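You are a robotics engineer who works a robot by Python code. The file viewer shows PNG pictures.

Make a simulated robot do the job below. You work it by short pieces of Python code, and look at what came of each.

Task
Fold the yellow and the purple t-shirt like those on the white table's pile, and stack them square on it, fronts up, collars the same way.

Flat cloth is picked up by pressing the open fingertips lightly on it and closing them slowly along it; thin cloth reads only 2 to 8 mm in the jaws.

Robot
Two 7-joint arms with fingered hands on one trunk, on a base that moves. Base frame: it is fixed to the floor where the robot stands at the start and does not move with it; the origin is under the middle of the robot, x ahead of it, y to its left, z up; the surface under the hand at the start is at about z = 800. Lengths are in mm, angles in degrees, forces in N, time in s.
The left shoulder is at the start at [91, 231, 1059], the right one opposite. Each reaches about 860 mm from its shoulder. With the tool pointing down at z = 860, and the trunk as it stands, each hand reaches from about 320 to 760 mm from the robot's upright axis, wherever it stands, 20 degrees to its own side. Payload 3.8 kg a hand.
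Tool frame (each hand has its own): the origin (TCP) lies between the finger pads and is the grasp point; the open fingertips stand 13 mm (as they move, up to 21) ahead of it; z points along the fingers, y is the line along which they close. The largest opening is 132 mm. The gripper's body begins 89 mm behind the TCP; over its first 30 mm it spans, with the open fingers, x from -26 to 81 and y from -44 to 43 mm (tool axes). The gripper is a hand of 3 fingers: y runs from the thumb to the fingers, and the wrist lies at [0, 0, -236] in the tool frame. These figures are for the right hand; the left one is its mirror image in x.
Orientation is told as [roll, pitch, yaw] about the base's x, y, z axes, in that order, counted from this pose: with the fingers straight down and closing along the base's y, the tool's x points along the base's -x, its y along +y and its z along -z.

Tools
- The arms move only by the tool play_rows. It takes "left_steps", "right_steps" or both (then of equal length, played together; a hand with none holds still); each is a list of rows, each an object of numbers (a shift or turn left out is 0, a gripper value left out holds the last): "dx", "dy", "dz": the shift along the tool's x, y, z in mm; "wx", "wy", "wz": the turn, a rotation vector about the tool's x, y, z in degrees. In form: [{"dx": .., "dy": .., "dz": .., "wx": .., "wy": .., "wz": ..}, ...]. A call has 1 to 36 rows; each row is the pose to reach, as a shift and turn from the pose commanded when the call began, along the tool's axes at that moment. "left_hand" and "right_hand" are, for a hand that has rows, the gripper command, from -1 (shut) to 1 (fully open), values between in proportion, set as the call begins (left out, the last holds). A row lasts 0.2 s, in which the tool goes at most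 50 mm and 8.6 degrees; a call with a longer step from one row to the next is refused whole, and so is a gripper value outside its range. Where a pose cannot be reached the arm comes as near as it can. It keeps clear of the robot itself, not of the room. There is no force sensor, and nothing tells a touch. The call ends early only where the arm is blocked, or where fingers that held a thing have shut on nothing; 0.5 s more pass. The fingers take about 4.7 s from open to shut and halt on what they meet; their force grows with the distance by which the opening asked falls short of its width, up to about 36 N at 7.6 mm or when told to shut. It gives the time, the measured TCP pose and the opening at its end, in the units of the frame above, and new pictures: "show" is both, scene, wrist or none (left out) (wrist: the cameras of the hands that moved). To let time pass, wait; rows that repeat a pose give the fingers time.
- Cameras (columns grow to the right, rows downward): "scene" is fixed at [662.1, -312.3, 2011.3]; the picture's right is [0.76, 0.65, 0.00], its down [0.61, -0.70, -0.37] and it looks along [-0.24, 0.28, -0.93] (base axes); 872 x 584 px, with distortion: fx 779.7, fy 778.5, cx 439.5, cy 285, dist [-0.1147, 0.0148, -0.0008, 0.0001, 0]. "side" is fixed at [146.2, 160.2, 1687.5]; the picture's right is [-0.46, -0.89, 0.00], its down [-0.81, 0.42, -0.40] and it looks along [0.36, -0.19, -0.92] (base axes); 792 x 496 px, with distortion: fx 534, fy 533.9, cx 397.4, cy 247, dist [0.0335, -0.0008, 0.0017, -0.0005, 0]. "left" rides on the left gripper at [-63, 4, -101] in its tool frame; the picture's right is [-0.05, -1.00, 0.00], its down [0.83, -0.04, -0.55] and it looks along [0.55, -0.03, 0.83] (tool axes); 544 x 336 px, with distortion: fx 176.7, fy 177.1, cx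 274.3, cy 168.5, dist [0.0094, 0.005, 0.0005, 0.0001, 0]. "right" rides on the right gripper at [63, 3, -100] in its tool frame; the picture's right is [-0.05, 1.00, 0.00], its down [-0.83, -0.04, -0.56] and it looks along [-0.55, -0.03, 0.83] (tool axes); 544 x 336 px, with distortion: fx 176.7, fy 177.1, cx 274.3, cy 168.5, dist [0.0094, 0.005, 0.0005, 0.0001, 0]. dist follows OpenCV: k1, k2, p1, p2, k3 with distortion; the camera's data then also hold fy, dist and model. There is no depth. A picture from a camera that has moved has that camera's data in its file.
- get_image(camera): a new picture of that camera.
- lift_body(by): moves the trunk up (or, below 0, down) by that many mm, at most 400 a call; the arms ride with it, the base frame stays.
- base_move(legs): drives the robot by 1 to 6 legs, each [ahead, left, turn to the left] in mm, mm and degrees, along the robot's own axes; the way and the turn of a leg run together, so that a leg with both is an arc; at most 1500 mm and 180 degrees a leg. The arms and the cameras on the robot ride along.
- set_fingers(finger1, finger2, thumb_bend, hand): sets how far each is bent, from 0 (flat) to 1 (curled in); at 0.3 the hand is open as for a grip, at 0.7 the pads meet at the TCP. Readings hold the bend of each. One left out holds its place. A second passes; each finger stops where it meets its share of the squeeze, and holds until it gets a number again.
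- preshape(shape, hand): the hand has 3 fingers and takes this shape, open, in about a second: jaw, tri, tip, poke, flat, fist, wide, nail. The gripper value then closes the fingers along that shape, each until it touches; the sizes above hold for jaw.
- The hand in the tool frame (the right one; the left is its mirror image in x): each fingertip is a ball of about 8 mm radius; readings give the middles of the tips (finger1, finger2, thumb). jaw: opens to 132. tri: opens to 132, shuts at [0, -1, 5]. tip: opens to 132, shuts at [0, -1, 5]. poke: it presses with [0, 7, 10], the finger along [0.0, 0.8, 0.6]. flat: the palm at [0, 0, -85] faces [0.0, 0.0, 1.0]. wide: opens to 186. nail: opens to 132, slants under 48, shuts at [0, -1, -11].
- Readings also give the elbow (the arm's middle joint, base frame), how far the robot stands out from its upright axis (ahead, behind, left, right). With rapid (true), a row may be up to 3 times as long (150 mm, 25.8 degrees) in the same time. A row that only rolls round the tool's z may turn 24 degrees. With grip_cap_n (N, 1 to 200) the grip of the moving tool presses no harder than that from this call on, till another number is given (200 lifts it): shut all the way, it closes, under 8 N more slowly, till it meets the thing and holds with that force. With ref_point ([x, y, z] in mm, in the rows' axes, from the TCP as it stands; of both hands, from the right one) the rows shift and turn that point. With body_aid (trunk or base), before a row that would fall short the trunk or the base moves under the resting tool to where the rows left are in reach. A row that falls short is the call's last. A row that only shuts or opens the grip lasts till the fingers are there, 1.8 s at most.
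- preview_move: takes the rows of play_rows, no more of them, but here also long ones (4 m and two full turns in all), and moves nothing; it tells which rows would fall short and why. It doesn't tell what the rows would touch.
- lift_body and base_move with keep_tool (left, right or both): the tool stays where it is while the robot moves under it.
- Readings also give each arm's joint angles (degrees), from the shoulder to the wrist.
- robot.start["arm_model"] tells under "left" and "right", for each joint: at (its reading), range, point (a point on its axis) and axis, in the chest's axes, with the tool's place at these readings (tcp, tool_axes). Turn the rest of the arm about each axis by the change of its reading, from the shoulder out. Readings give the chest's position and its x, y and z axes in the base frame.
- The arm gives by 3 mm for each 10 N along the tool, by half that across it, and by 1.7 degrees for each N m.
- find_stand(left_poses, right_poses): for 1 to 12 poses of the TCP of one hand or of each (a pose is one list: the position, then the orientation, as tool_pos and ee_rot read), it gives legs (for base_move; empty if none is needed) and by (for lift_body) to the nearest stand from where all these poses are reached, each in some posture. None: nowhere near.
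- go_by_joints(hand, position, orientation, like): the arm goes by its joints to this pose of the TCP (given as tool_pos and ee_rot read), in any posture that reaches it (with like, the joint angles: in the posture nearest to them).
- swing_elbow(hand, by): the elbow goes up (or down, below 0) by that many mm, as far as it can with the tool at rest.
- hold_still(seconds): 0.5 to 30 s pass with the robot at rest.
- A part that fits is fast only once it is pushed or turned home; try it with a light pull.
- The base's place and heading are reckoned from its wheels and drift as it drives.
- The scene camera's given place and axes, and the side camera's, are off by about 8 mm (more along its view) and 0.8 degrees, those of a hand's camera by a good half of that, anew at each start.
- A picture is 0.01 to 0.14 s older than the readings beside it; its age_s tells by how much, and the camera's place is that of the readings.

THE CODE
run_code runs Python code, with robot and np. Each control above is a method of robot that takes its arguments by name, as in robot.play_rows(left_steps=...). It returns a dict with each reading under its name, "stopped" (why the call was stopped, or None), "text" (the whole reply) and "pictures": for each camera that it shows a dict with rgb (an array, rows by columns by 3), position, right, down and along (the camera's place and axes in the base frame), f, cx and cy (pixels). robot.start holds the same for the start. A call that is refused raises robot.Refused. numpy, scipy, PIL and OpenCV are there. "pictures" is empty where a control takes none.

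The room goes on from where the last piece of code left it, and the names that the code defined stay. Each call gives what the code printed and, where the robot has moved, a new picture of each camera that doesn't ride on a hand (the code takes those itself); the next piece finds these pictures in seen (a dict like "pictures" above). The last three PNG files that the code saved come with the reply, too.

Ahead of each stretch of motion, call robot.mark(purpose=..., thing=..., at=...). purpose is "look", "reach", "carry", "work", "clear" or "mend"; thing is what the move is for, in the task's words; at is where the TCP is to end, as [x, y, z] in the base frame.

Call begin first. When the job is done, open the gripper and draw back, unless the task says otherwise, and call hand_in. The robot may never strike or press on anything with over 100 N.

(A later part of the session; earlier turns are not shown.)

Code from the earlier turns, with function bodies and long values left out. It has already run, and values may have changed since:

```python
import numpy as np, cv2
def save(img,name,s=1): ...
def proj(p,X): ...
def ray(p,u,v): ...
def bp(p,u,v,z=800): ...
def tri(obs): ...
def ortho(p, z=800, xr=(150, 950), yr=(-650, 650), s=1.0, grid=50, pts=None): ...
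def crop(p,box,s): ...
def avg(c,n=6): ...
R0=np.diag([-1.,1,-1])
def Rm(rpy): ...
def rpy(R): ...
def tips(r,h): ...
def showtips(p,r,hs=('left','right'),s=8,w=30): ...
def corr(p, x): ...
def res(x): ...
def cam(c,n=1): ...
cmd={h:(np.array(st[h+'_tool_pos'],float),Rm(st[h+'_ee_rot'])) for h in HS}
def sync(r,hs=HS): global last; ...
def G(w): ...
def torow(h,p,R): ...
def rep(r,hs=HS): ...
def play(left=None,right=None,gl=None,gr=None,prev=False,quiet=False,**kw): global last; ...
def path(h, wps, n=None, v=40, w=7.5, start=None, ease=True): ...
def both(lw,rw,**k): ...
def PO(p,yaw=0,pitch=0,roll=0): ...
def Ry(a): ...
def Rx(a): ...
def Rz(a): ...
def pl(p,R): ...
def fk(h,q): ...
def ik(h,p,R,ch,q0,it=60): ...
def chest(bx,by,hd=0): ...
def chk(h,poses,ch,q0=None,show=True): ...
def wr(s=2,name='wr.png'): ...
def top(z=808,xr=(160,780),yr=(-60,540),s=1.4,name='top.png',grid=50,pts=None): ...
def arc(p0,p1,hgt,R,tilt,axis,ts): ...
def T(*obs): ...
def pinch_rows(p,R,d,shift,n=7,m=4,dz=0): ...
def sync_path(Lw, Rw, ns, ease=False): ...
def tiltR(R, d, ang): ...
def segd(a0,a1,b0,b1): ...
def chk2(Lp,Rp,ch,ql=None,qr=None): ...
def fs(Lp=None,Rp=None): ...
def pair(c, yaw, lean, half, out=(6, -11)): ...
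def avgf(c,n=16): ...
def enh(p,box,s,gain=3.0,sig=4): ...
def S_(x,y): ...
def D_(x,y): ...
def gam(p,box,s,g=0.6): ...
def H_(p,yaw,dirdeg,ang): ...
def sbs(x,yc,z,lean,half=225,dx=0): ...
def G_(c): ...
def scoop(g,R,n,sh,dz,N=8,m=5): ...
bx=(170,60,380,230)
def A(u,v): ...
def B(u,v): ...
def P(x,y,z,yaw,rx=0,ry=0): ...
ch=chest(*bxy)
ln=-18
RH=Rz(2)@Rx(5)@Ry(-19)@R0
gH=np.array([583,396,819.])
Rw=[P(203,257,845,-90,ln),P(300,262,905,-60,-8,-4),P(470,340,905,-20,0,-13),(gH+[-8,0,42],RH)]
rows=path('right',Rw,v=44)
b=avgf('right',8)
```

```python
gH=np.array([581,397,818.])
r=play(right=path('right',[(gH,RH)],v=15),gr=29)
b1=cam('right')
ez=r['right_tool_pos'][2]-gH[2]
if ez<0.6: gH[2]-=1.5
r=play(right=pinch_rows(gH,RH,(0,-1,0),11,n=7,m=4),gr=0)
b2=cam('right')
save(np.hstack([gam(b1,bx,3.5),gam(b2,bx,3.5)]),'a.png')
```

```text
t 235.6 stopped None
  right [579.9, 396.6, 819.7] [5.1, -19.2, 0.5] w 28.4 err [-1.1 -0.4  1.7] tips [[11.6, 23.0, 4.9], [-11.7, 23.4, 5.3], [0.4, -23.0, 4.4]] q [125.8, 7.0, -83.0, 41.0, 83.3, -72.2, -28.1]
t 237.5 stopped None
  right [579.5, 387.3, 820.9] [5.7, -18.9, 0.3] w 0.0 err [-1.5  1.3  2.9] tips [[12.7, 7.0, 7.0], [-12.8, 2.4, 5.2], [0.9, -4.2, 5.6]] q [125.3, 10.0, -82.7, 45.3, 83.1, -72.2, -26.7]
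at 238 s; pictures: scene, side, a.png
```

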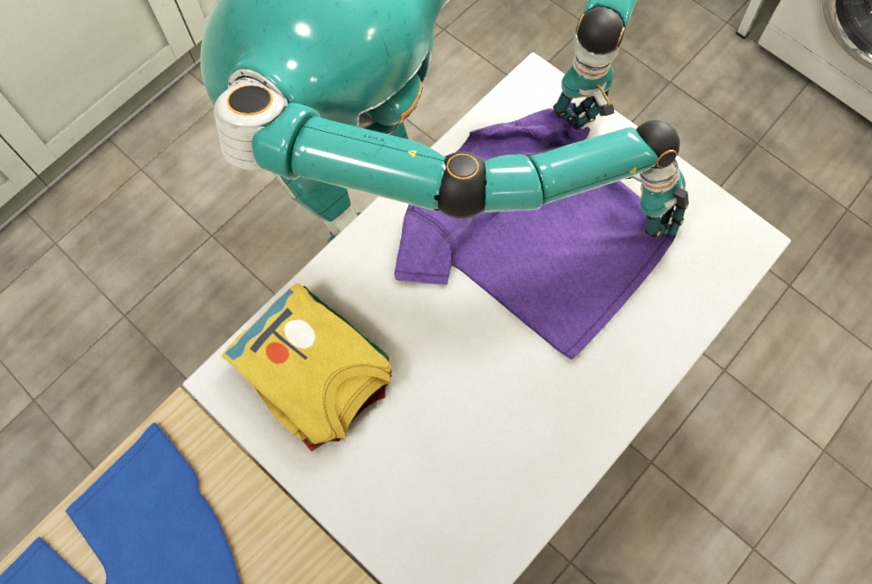

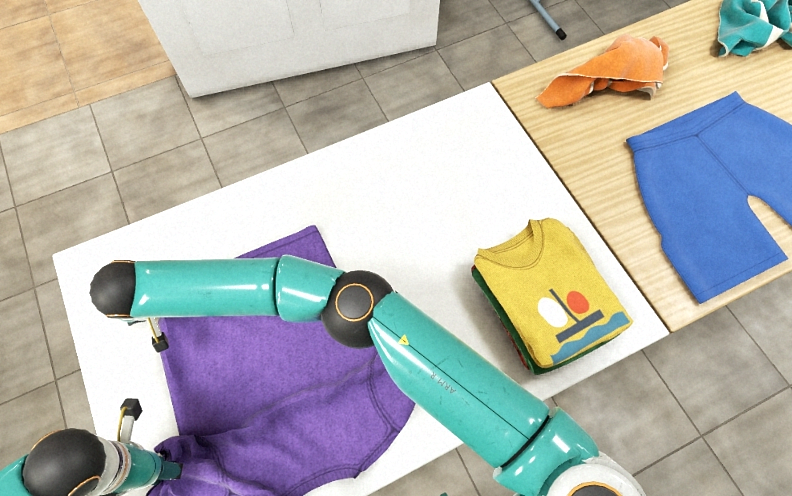

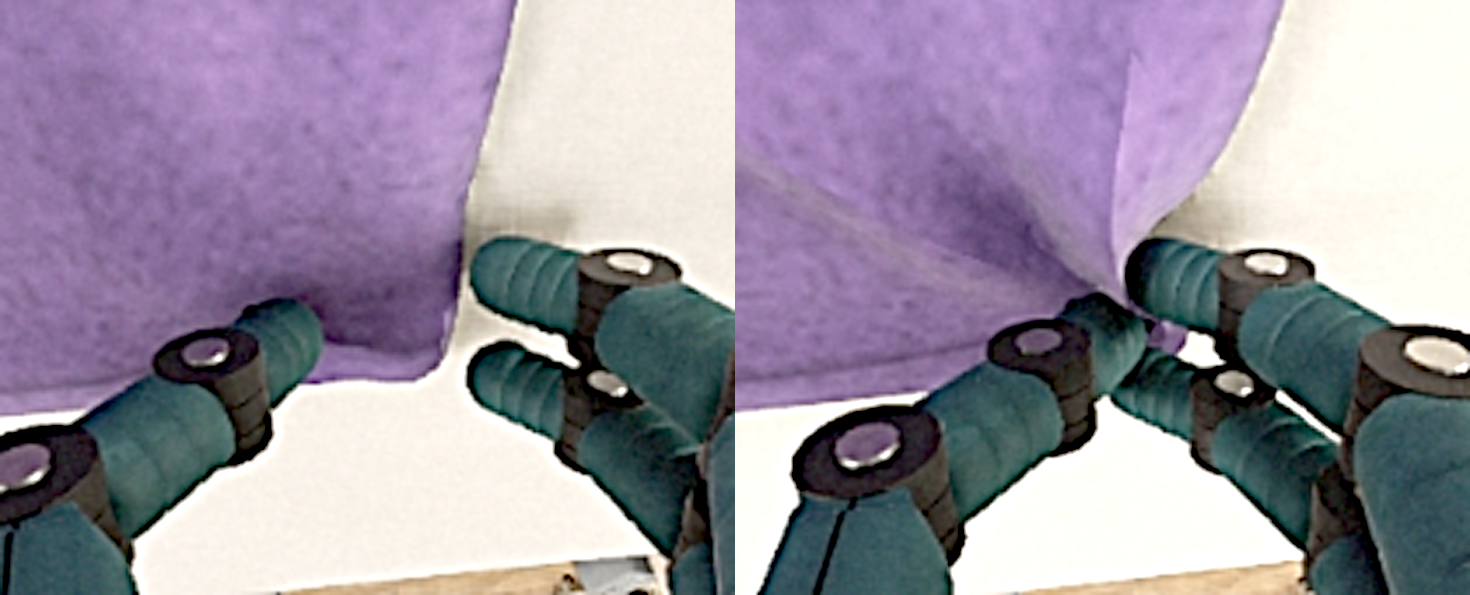

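```python
def PT(x,y,z,yaw,ty=0,tx=0):
    # ty: wrist toward -y (deg), tx: wrist toward -x (deg)
    return (np.array([x,y,z],float),Rx(ty)@Ry(-tx)@Rz(yaw)@R0)
Lw=[PT(326,422,885,-20,0,2),PT(326,349,929,0,5,5),PT(326,290,880,18,12,8)]
Rw=[PT(581,371,842,1,5,18),PT(581,341,858,0,10,16),PT(581,322,846,-1,16,13)]
Le=[PT(326,254,838,28,15,8)]; Re=[PT(581,307,832,-2,20,11)]
chk2(Lw+Le,Rw+Re,ch)
L,R=sync_path(Lw+Le,Rw+Re,[4,4,4,4])
r=play(left=L,right=R,prev=True)
if 'every row' in r['text']:
    robot.mark(purpose='work',thing='purple t-shirt, fold the left side in',at=[326,254,838])
    r=play(left=L[:12],right=R[:12])
    p,q=top(z=812,xr=(160,720),yr=(-60,500),s=1.4)
    a,b=wr()
```

```text
[326. 422. 885.] [581. 371. 842.] e 0 0 d 196 [127.  84. -82. 135. -75.  84. -32.] [127.  13. -82.  48.  84. -75. -26.]
   [326. 349. 929.] [581. 341. 858.] e 0 0 d 190 [137.  67. -81. 130. -71.  90.   2.] [125.  23. -79.  59.  86. -74. -24.]
   [326. 290. 880.] [581. 322. 846.] e 0 0 d 185 [138.  48. -88. 125. -78.  89.  31.] [121.  29. -77.  64.  89. -70. -25.]
   [326. 254. 838.] [581. 307. 832.] e 0 0 d 178 [137.  37. -93. 118. -81.  87.  44.] [117.  32. -75.  67.  91. -67. -26.]
every row is in reach
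left fingertips at the last pose, as now bent (base frame): [[335.0, 263.0, 836.0], [314.0, 253.0, 831.0], [329.0, 249.0, 833.0]]
right fingertips at the last pose, as now bent (base frame): [[570.0, 317.0, 828.0], [592.0, 302.0, 831.0], [581.0, 307.0, 830.0]]
t 240.8 stopped None
  left [325.4, 290.0, 880.6] [9.1, -11.3, 16.3] w 0.0 err [-0.6  0.   0.6] tips [[-12.5, 2.7, 6.7], [11.4, 2.6, 5.2], [0.7, -6.9, 3.6]] q [138.6, 48.4, -88.7, 124.8, -77.9, 88.5, 30.6]
  right [580.5, 321.9, 846.9] [16.8, -12.2, -4.6] w 0.0 err [-0.5 -0.1  0.9] tips [[11.3, 6.1, 6.0], [-10.6, -2.5, 2.8], [-0.6, -1.3, 4.7]] q [121.5, 28.9, -77.8, 64.4, 89.9, -69.3, -24.6]
at 241 s; pictures: scene, side, top.png, wr.png
```

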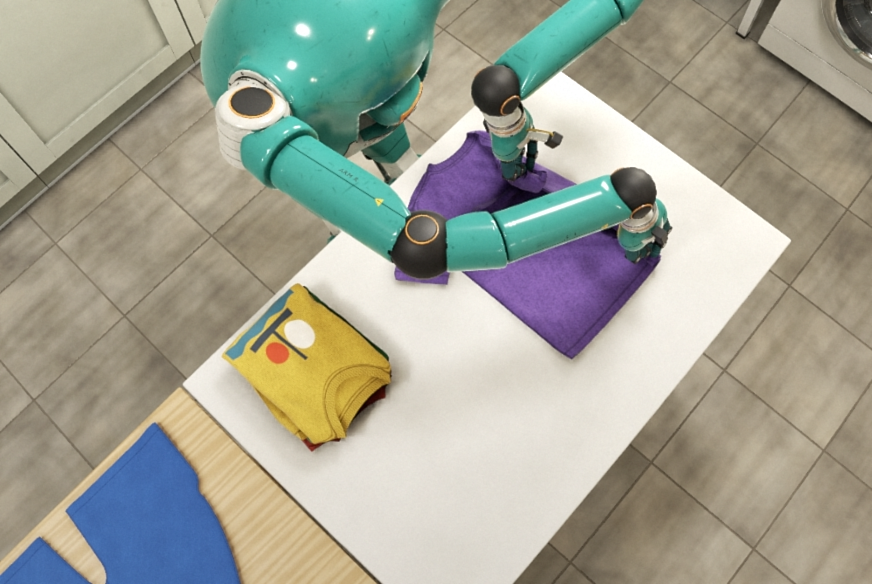

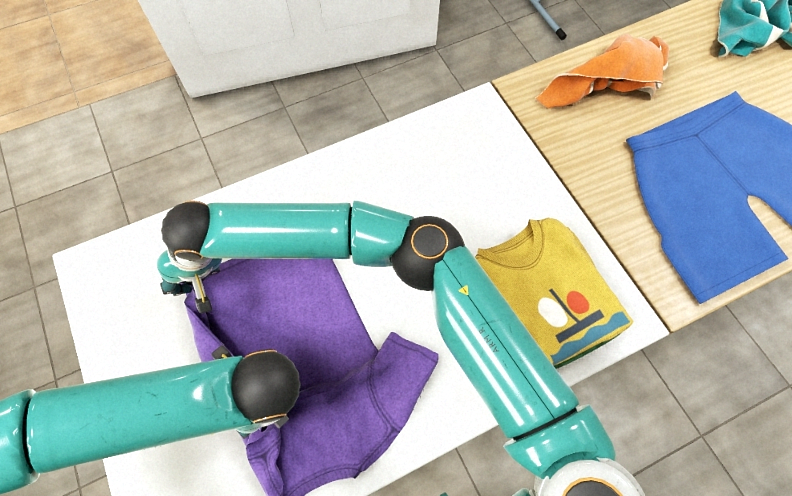

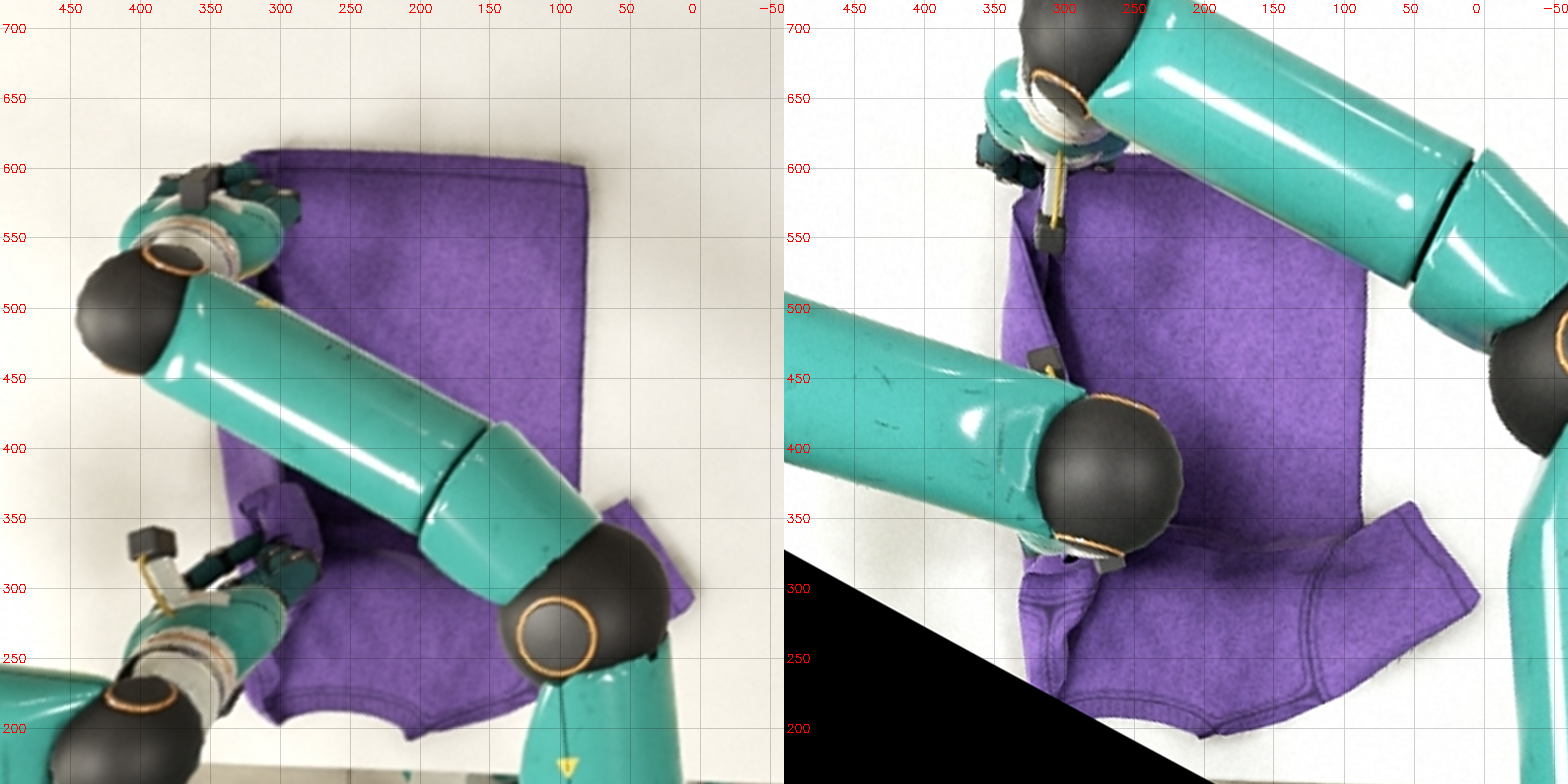

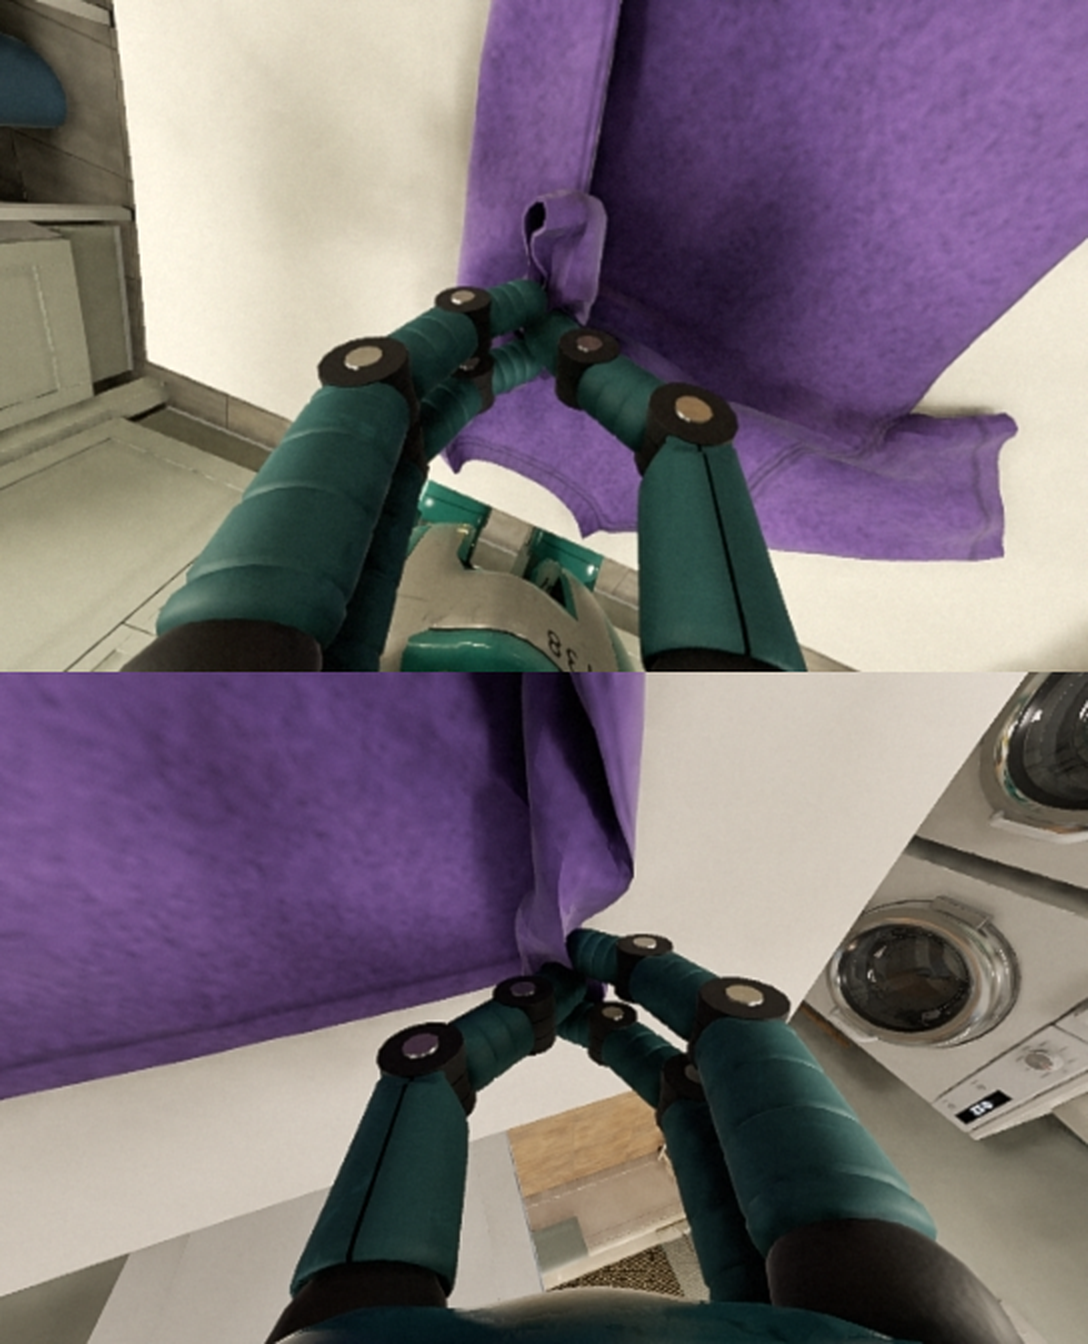

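```python
Le=[PT(320,260,840,28,15,8)]; Re=[PT(582,302,832,-2,20,11)]
L,R=sync_path(Le,Re,[4])
r=play(left=L,right=R)
p,q=top(z=814,xr=(160,720),yr=(-60,500),s=1.4)
a,b=wr()
```

```text
t 242.2 stopped None
  left [319.0, 259.8, 840.2] [9.8, -14.0, 25.9] w 0.0 err [-1.  -0.2  0.2] tips [[-12.5, 2.7, 6.7], [11.4, 2.6, 5.2], [-0.2, -5.9, 4.3]] q [137.2, 38.4, -93.0, 120.2, -80.7, 86.9, 44.9]
  right [581.1, 301.7, 832.7] [20.5, -9.8, -5.5] w 0.0 err [-0.9 -0.3  0.7] tips [[11.3, 6.1, 6.0], [-10.6, -2.5, 2.8], [-0.6, -1.3, 4.7]] q [117.6, 33.2, -75.8, 67.6, 91.4, -66.9, -26.3]
at 243 s; pictures: scene, side, top.png, wr.png
```

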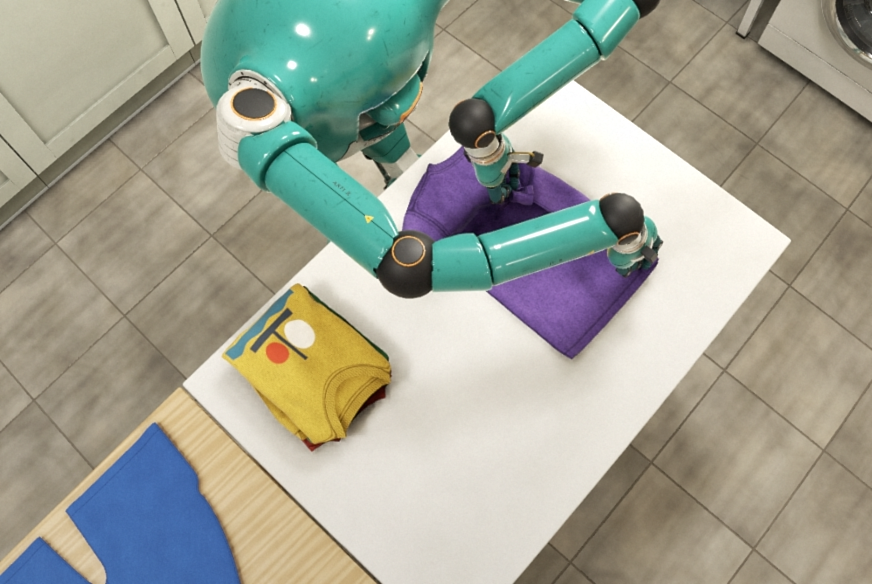

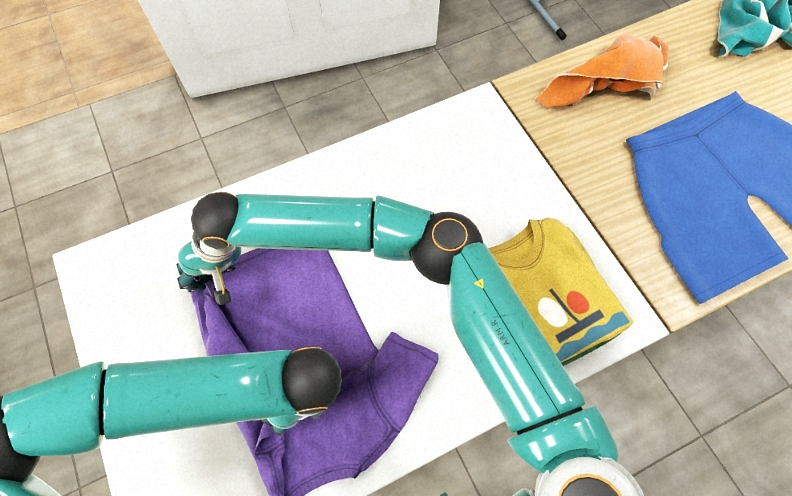

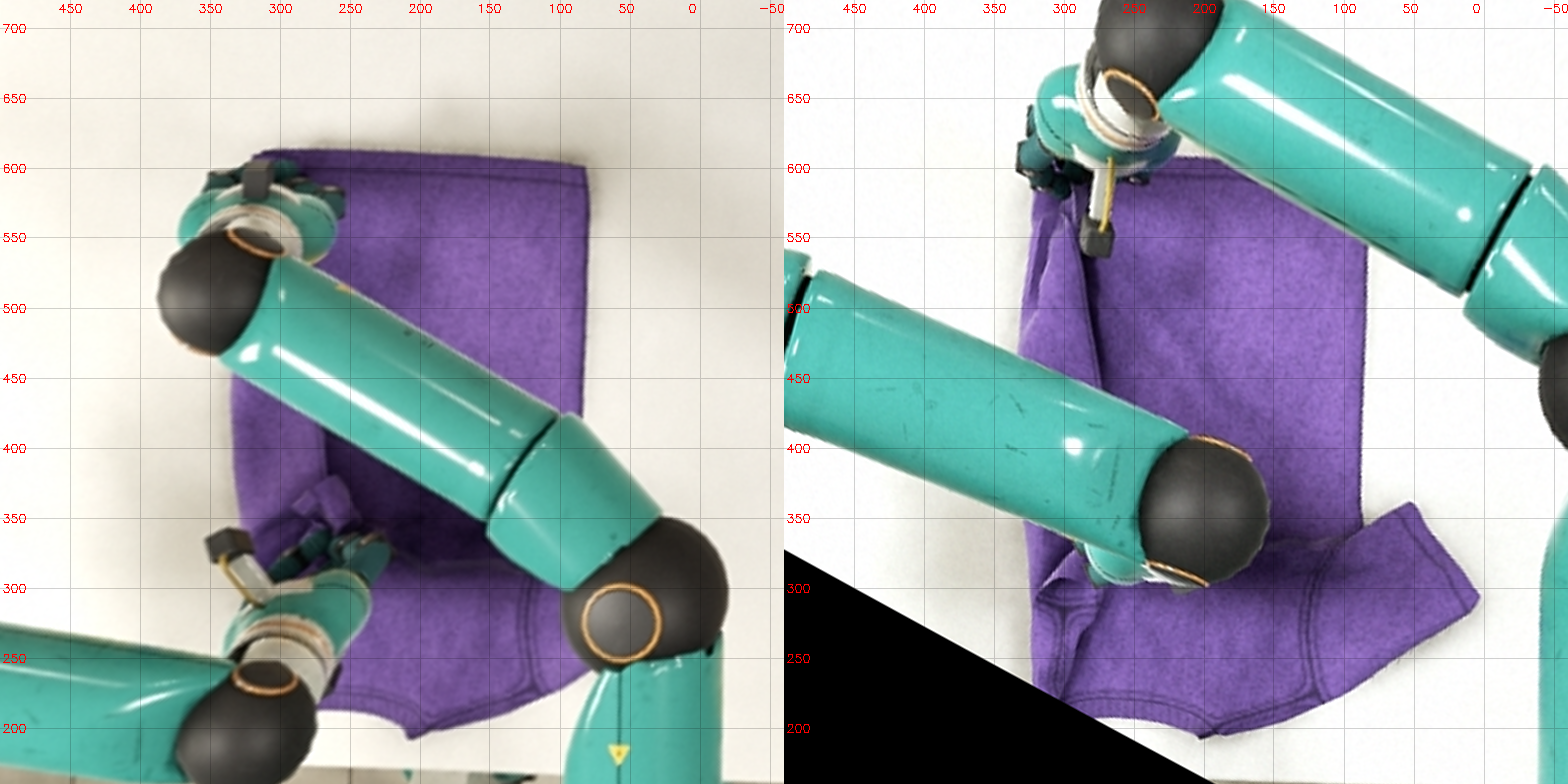

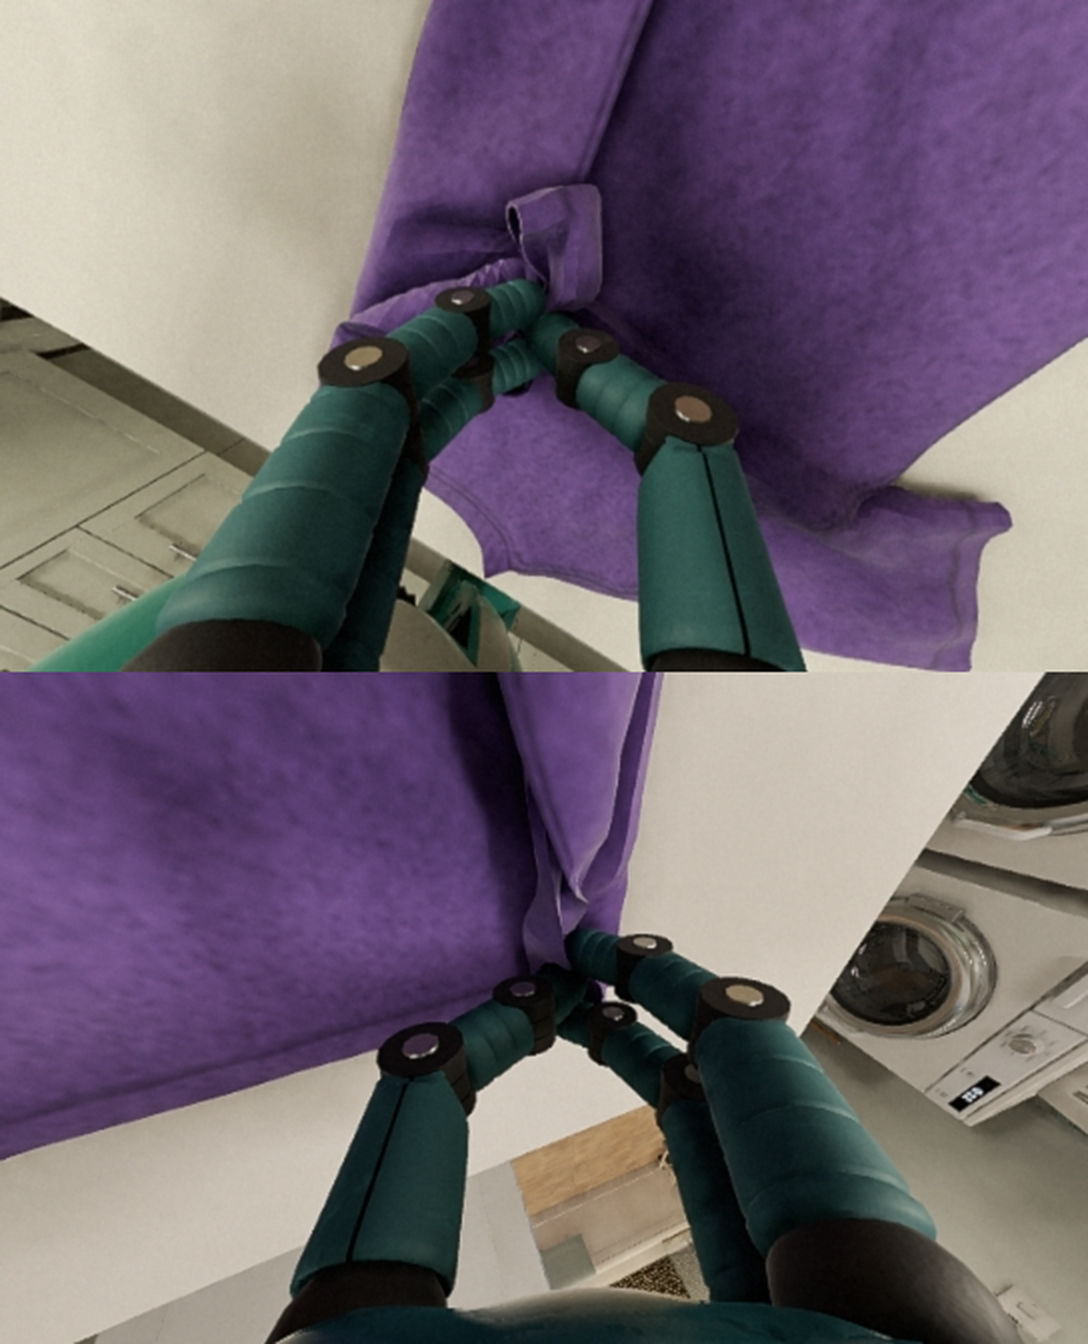

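```python
Lw=[PT(322,305,872,15,9,6),PT(324,365,882,-2,3,3),PT(325,420,858,-18,-3,1),PT(324,368,876,-3,4,4),PT(323,312,868,14,11,7),PT(322,262,840,28,15,8)]
Rw=[PT(581,325,845,-1,16,13),PT(581,345,850,0,10,16),PT(581,362,842,1,6,17),PT(581,342,850,0,10,16),PT(581,322,845,-1,16,13),PT(582,303,832,-2,20,11)]
L,R=sync_path(Lw,Rw,[3,3,4,4,3,4])
robot.mark(purpose='mend',thing='purple t-shirt, left fold line at the shoulder',at=[322,262,840])
r=play(left=L[:10],right=R[:10],quiet=True)
p,q=top(z=812,xr=(160,720),yr=(-60,500),s=1.4)
a,b=wr()
```

```text
at 245 s; pictures: scene, side, top.png, wr.png
```

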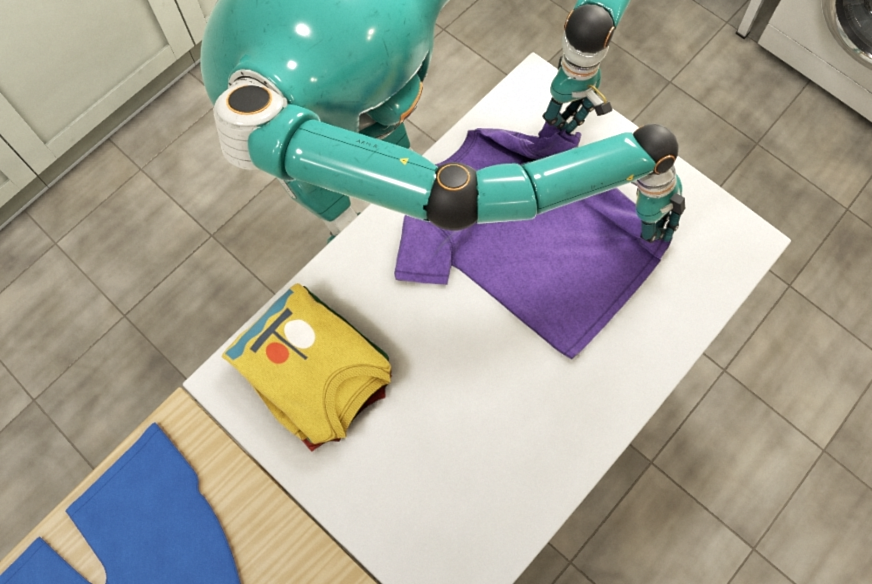

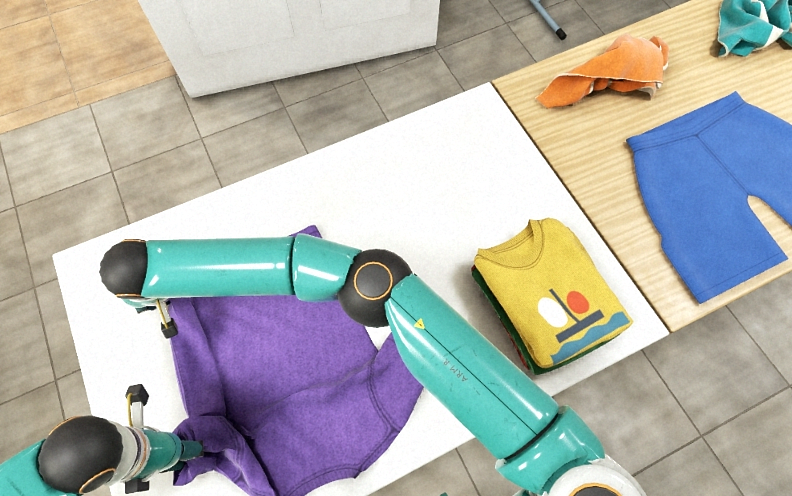

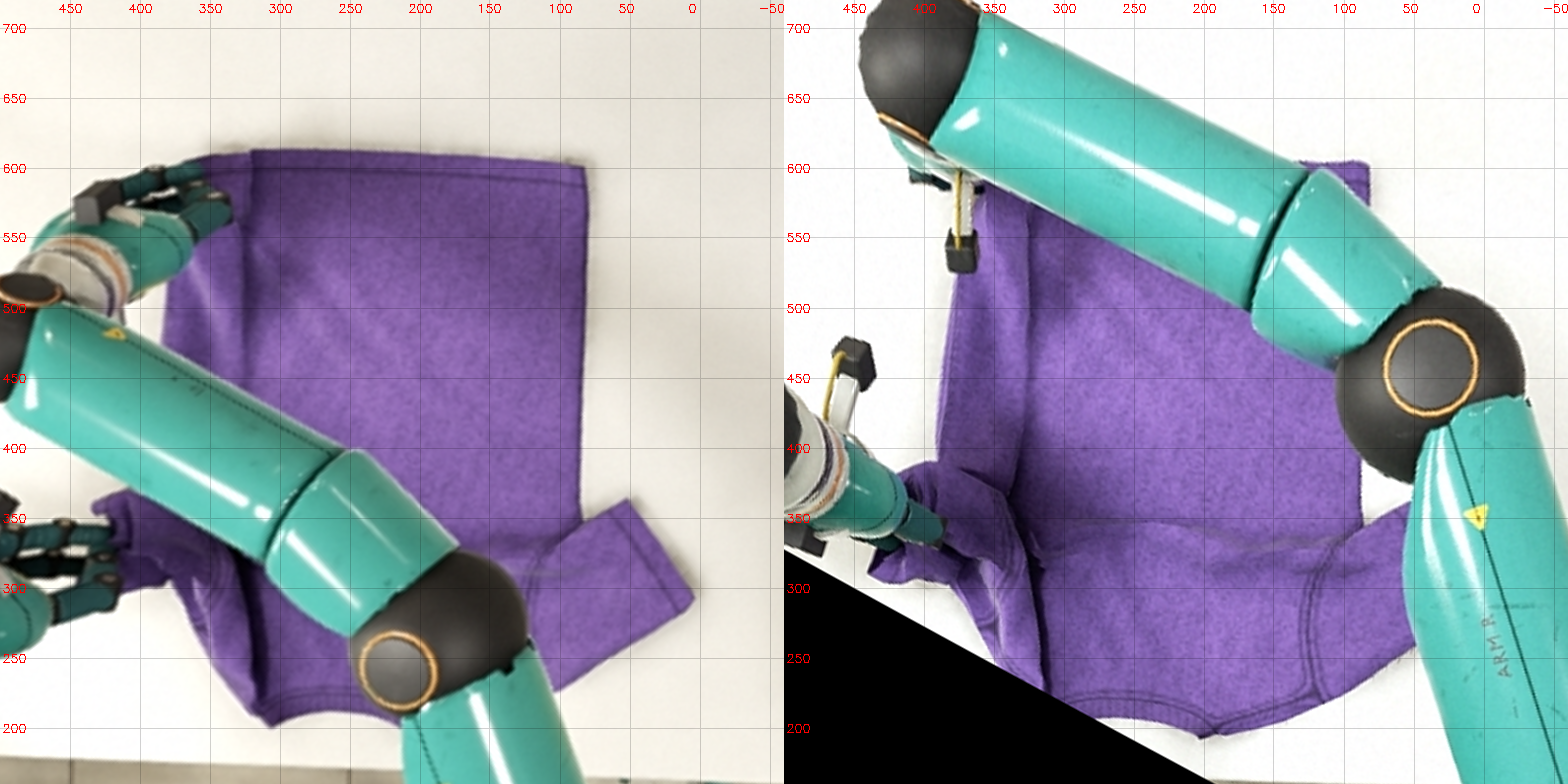

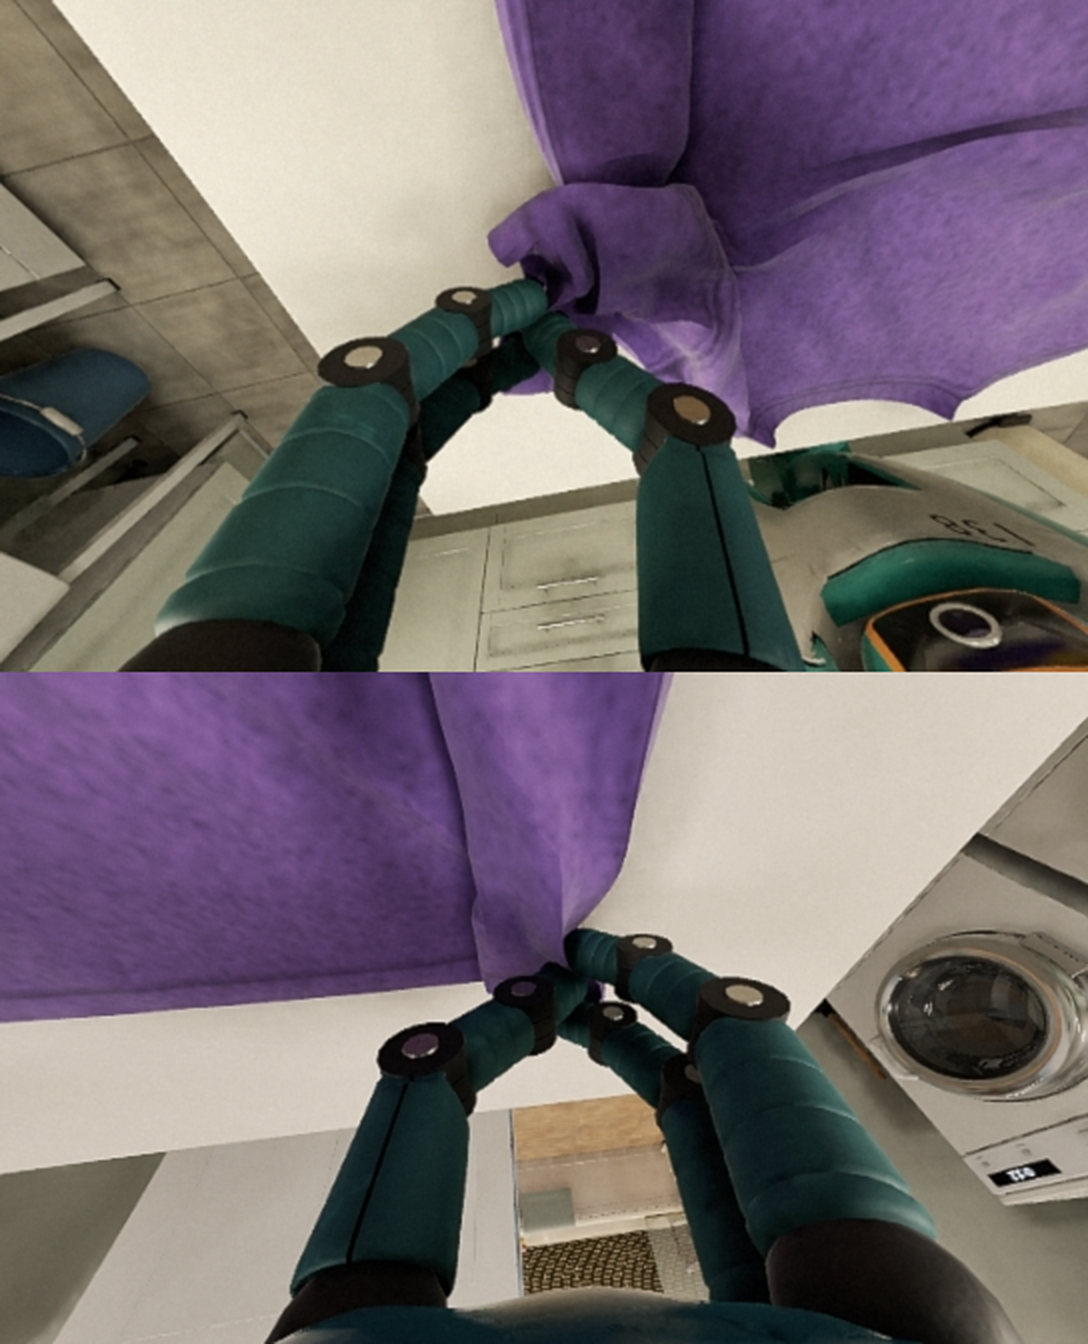

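```python
Lw=[PT(326,445,842,-26,-3,0),PT(326,463,827,-30,-3,0)]
Rw=[PT(581,376,833,1,5,18),PT(581,386,823,1,4,18)]
L,R=sync_path(Lw,Rw,[2,3])
r=play(left=L,right=R,quiet=True)
p,q=top(z=812,xr=(160,720),yr=(-60,500),s=1.4)
a,b=wr()
```

```text
at 246 s; pictures: scene, side, top.png, wr.png
```

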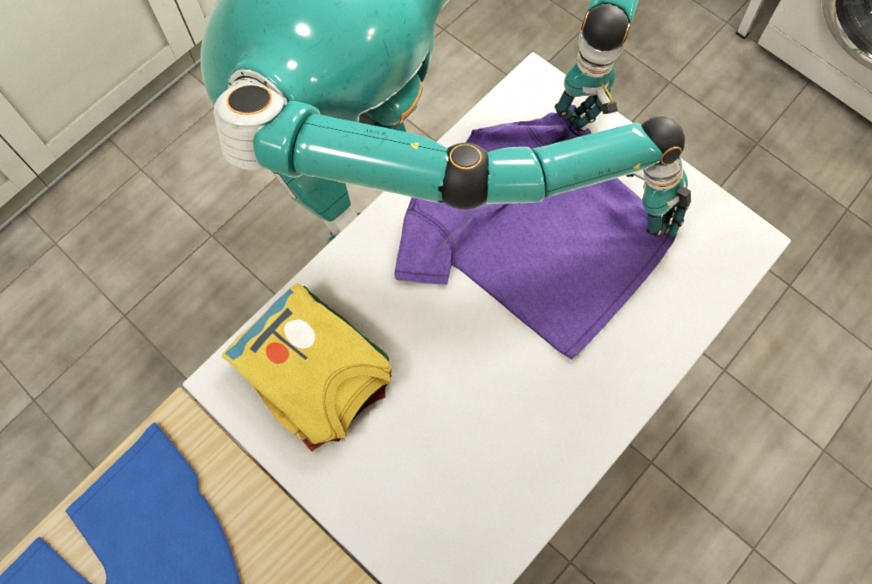

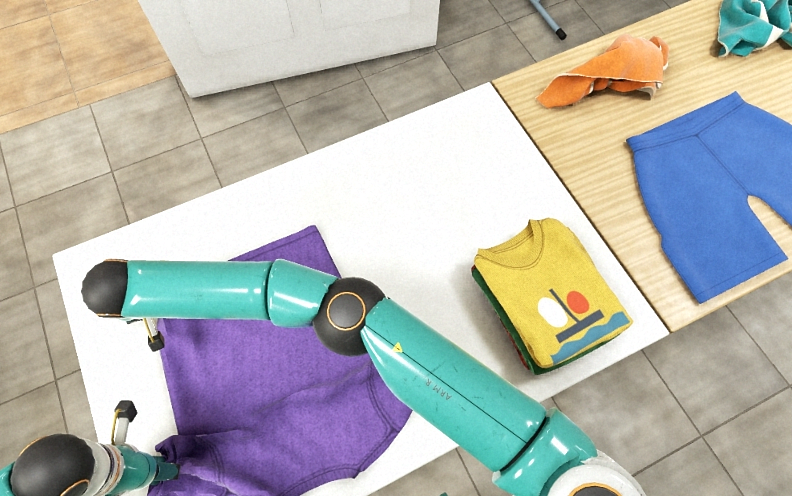

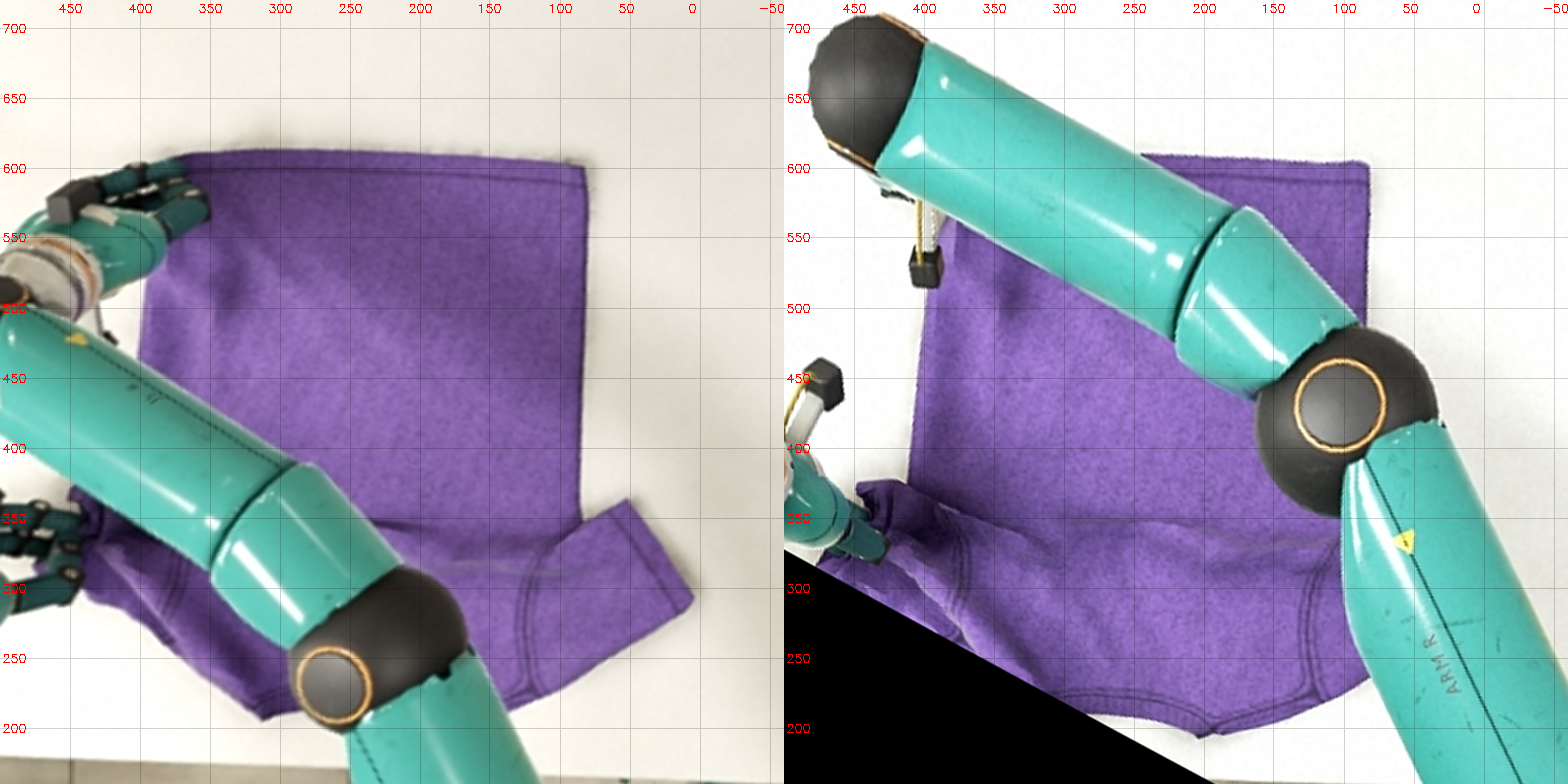

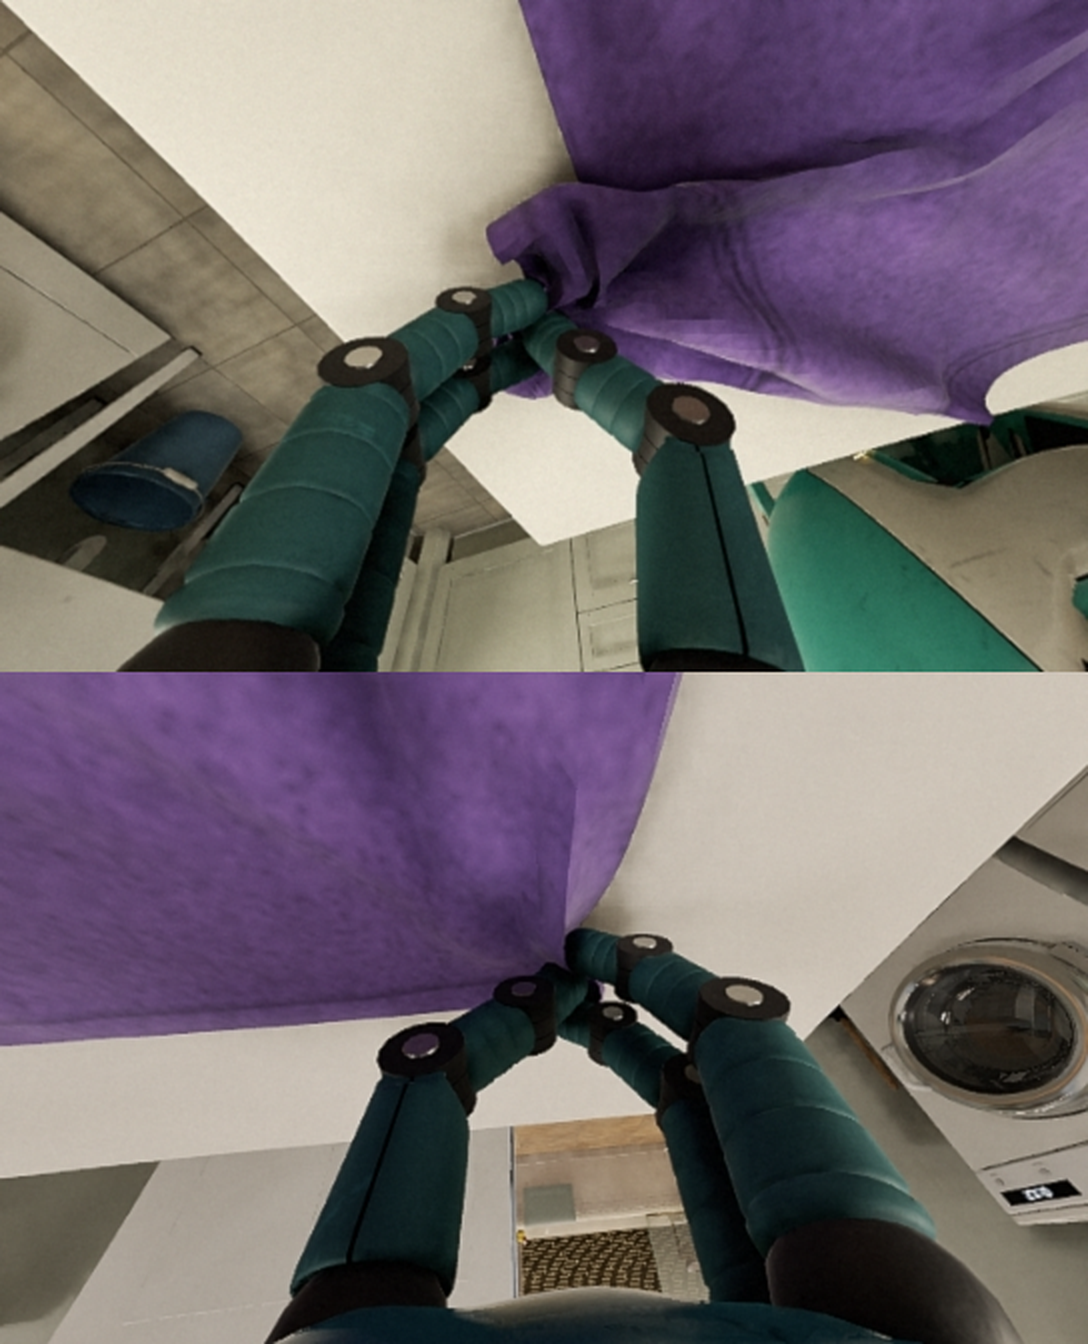

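```python
Lw=[PT(313,428,866,-22,0,2),PT(308,366,898,-3,5,5),PT(308,305,876,16,12,8),PT(310,262,840,28,15,8)]
Rw=[PT(581,372,839,1,5,18),PT(581,344,854,0,10,16),PT(581,323,845,-1,16,13),PT(582,305,832,-2,20,11)]
L,R=sync_path(Lw,Rw,[3,4,4,4])
robot.mark(purpose='work',thing='purple t-shirt, fold the left side in',at=[310,262,840])
r=play(left=L,right=R)
p,q=top(z=814,xr=(160,720),yr=(-60,500),s=1.4)
a,b=wr()
```

```text
t 250.0 stopped None
  left [309.5, 261.4, 840.2] [9.8, -14.0, 25.5] w 0.0 err [-0.5 -0.6  0.2] tips [[-12.5, 2.7, 6.7], [11.1, 1.8, 5.0], [-0.2, -5.9, 4.3]] q [137.0, 38.3, -92.2, 122.1, -80.8, 87.3, 46.6]
  right [581.2, 305.2, 833.0] [20.7, -9.5, -5.5] w 0.0 err [-0.8  0.2  1. ] tips [[11.5, 7.2, 6.0], [-10.6, -2.5, 2.8], [-0.3, -0.9, 3.9]] q [117.8, 32.7, -75.9, 66.9, 91.9, -66.7, -26.5]
at 252 s; pictures: scene, side, top.png, wr.png
```

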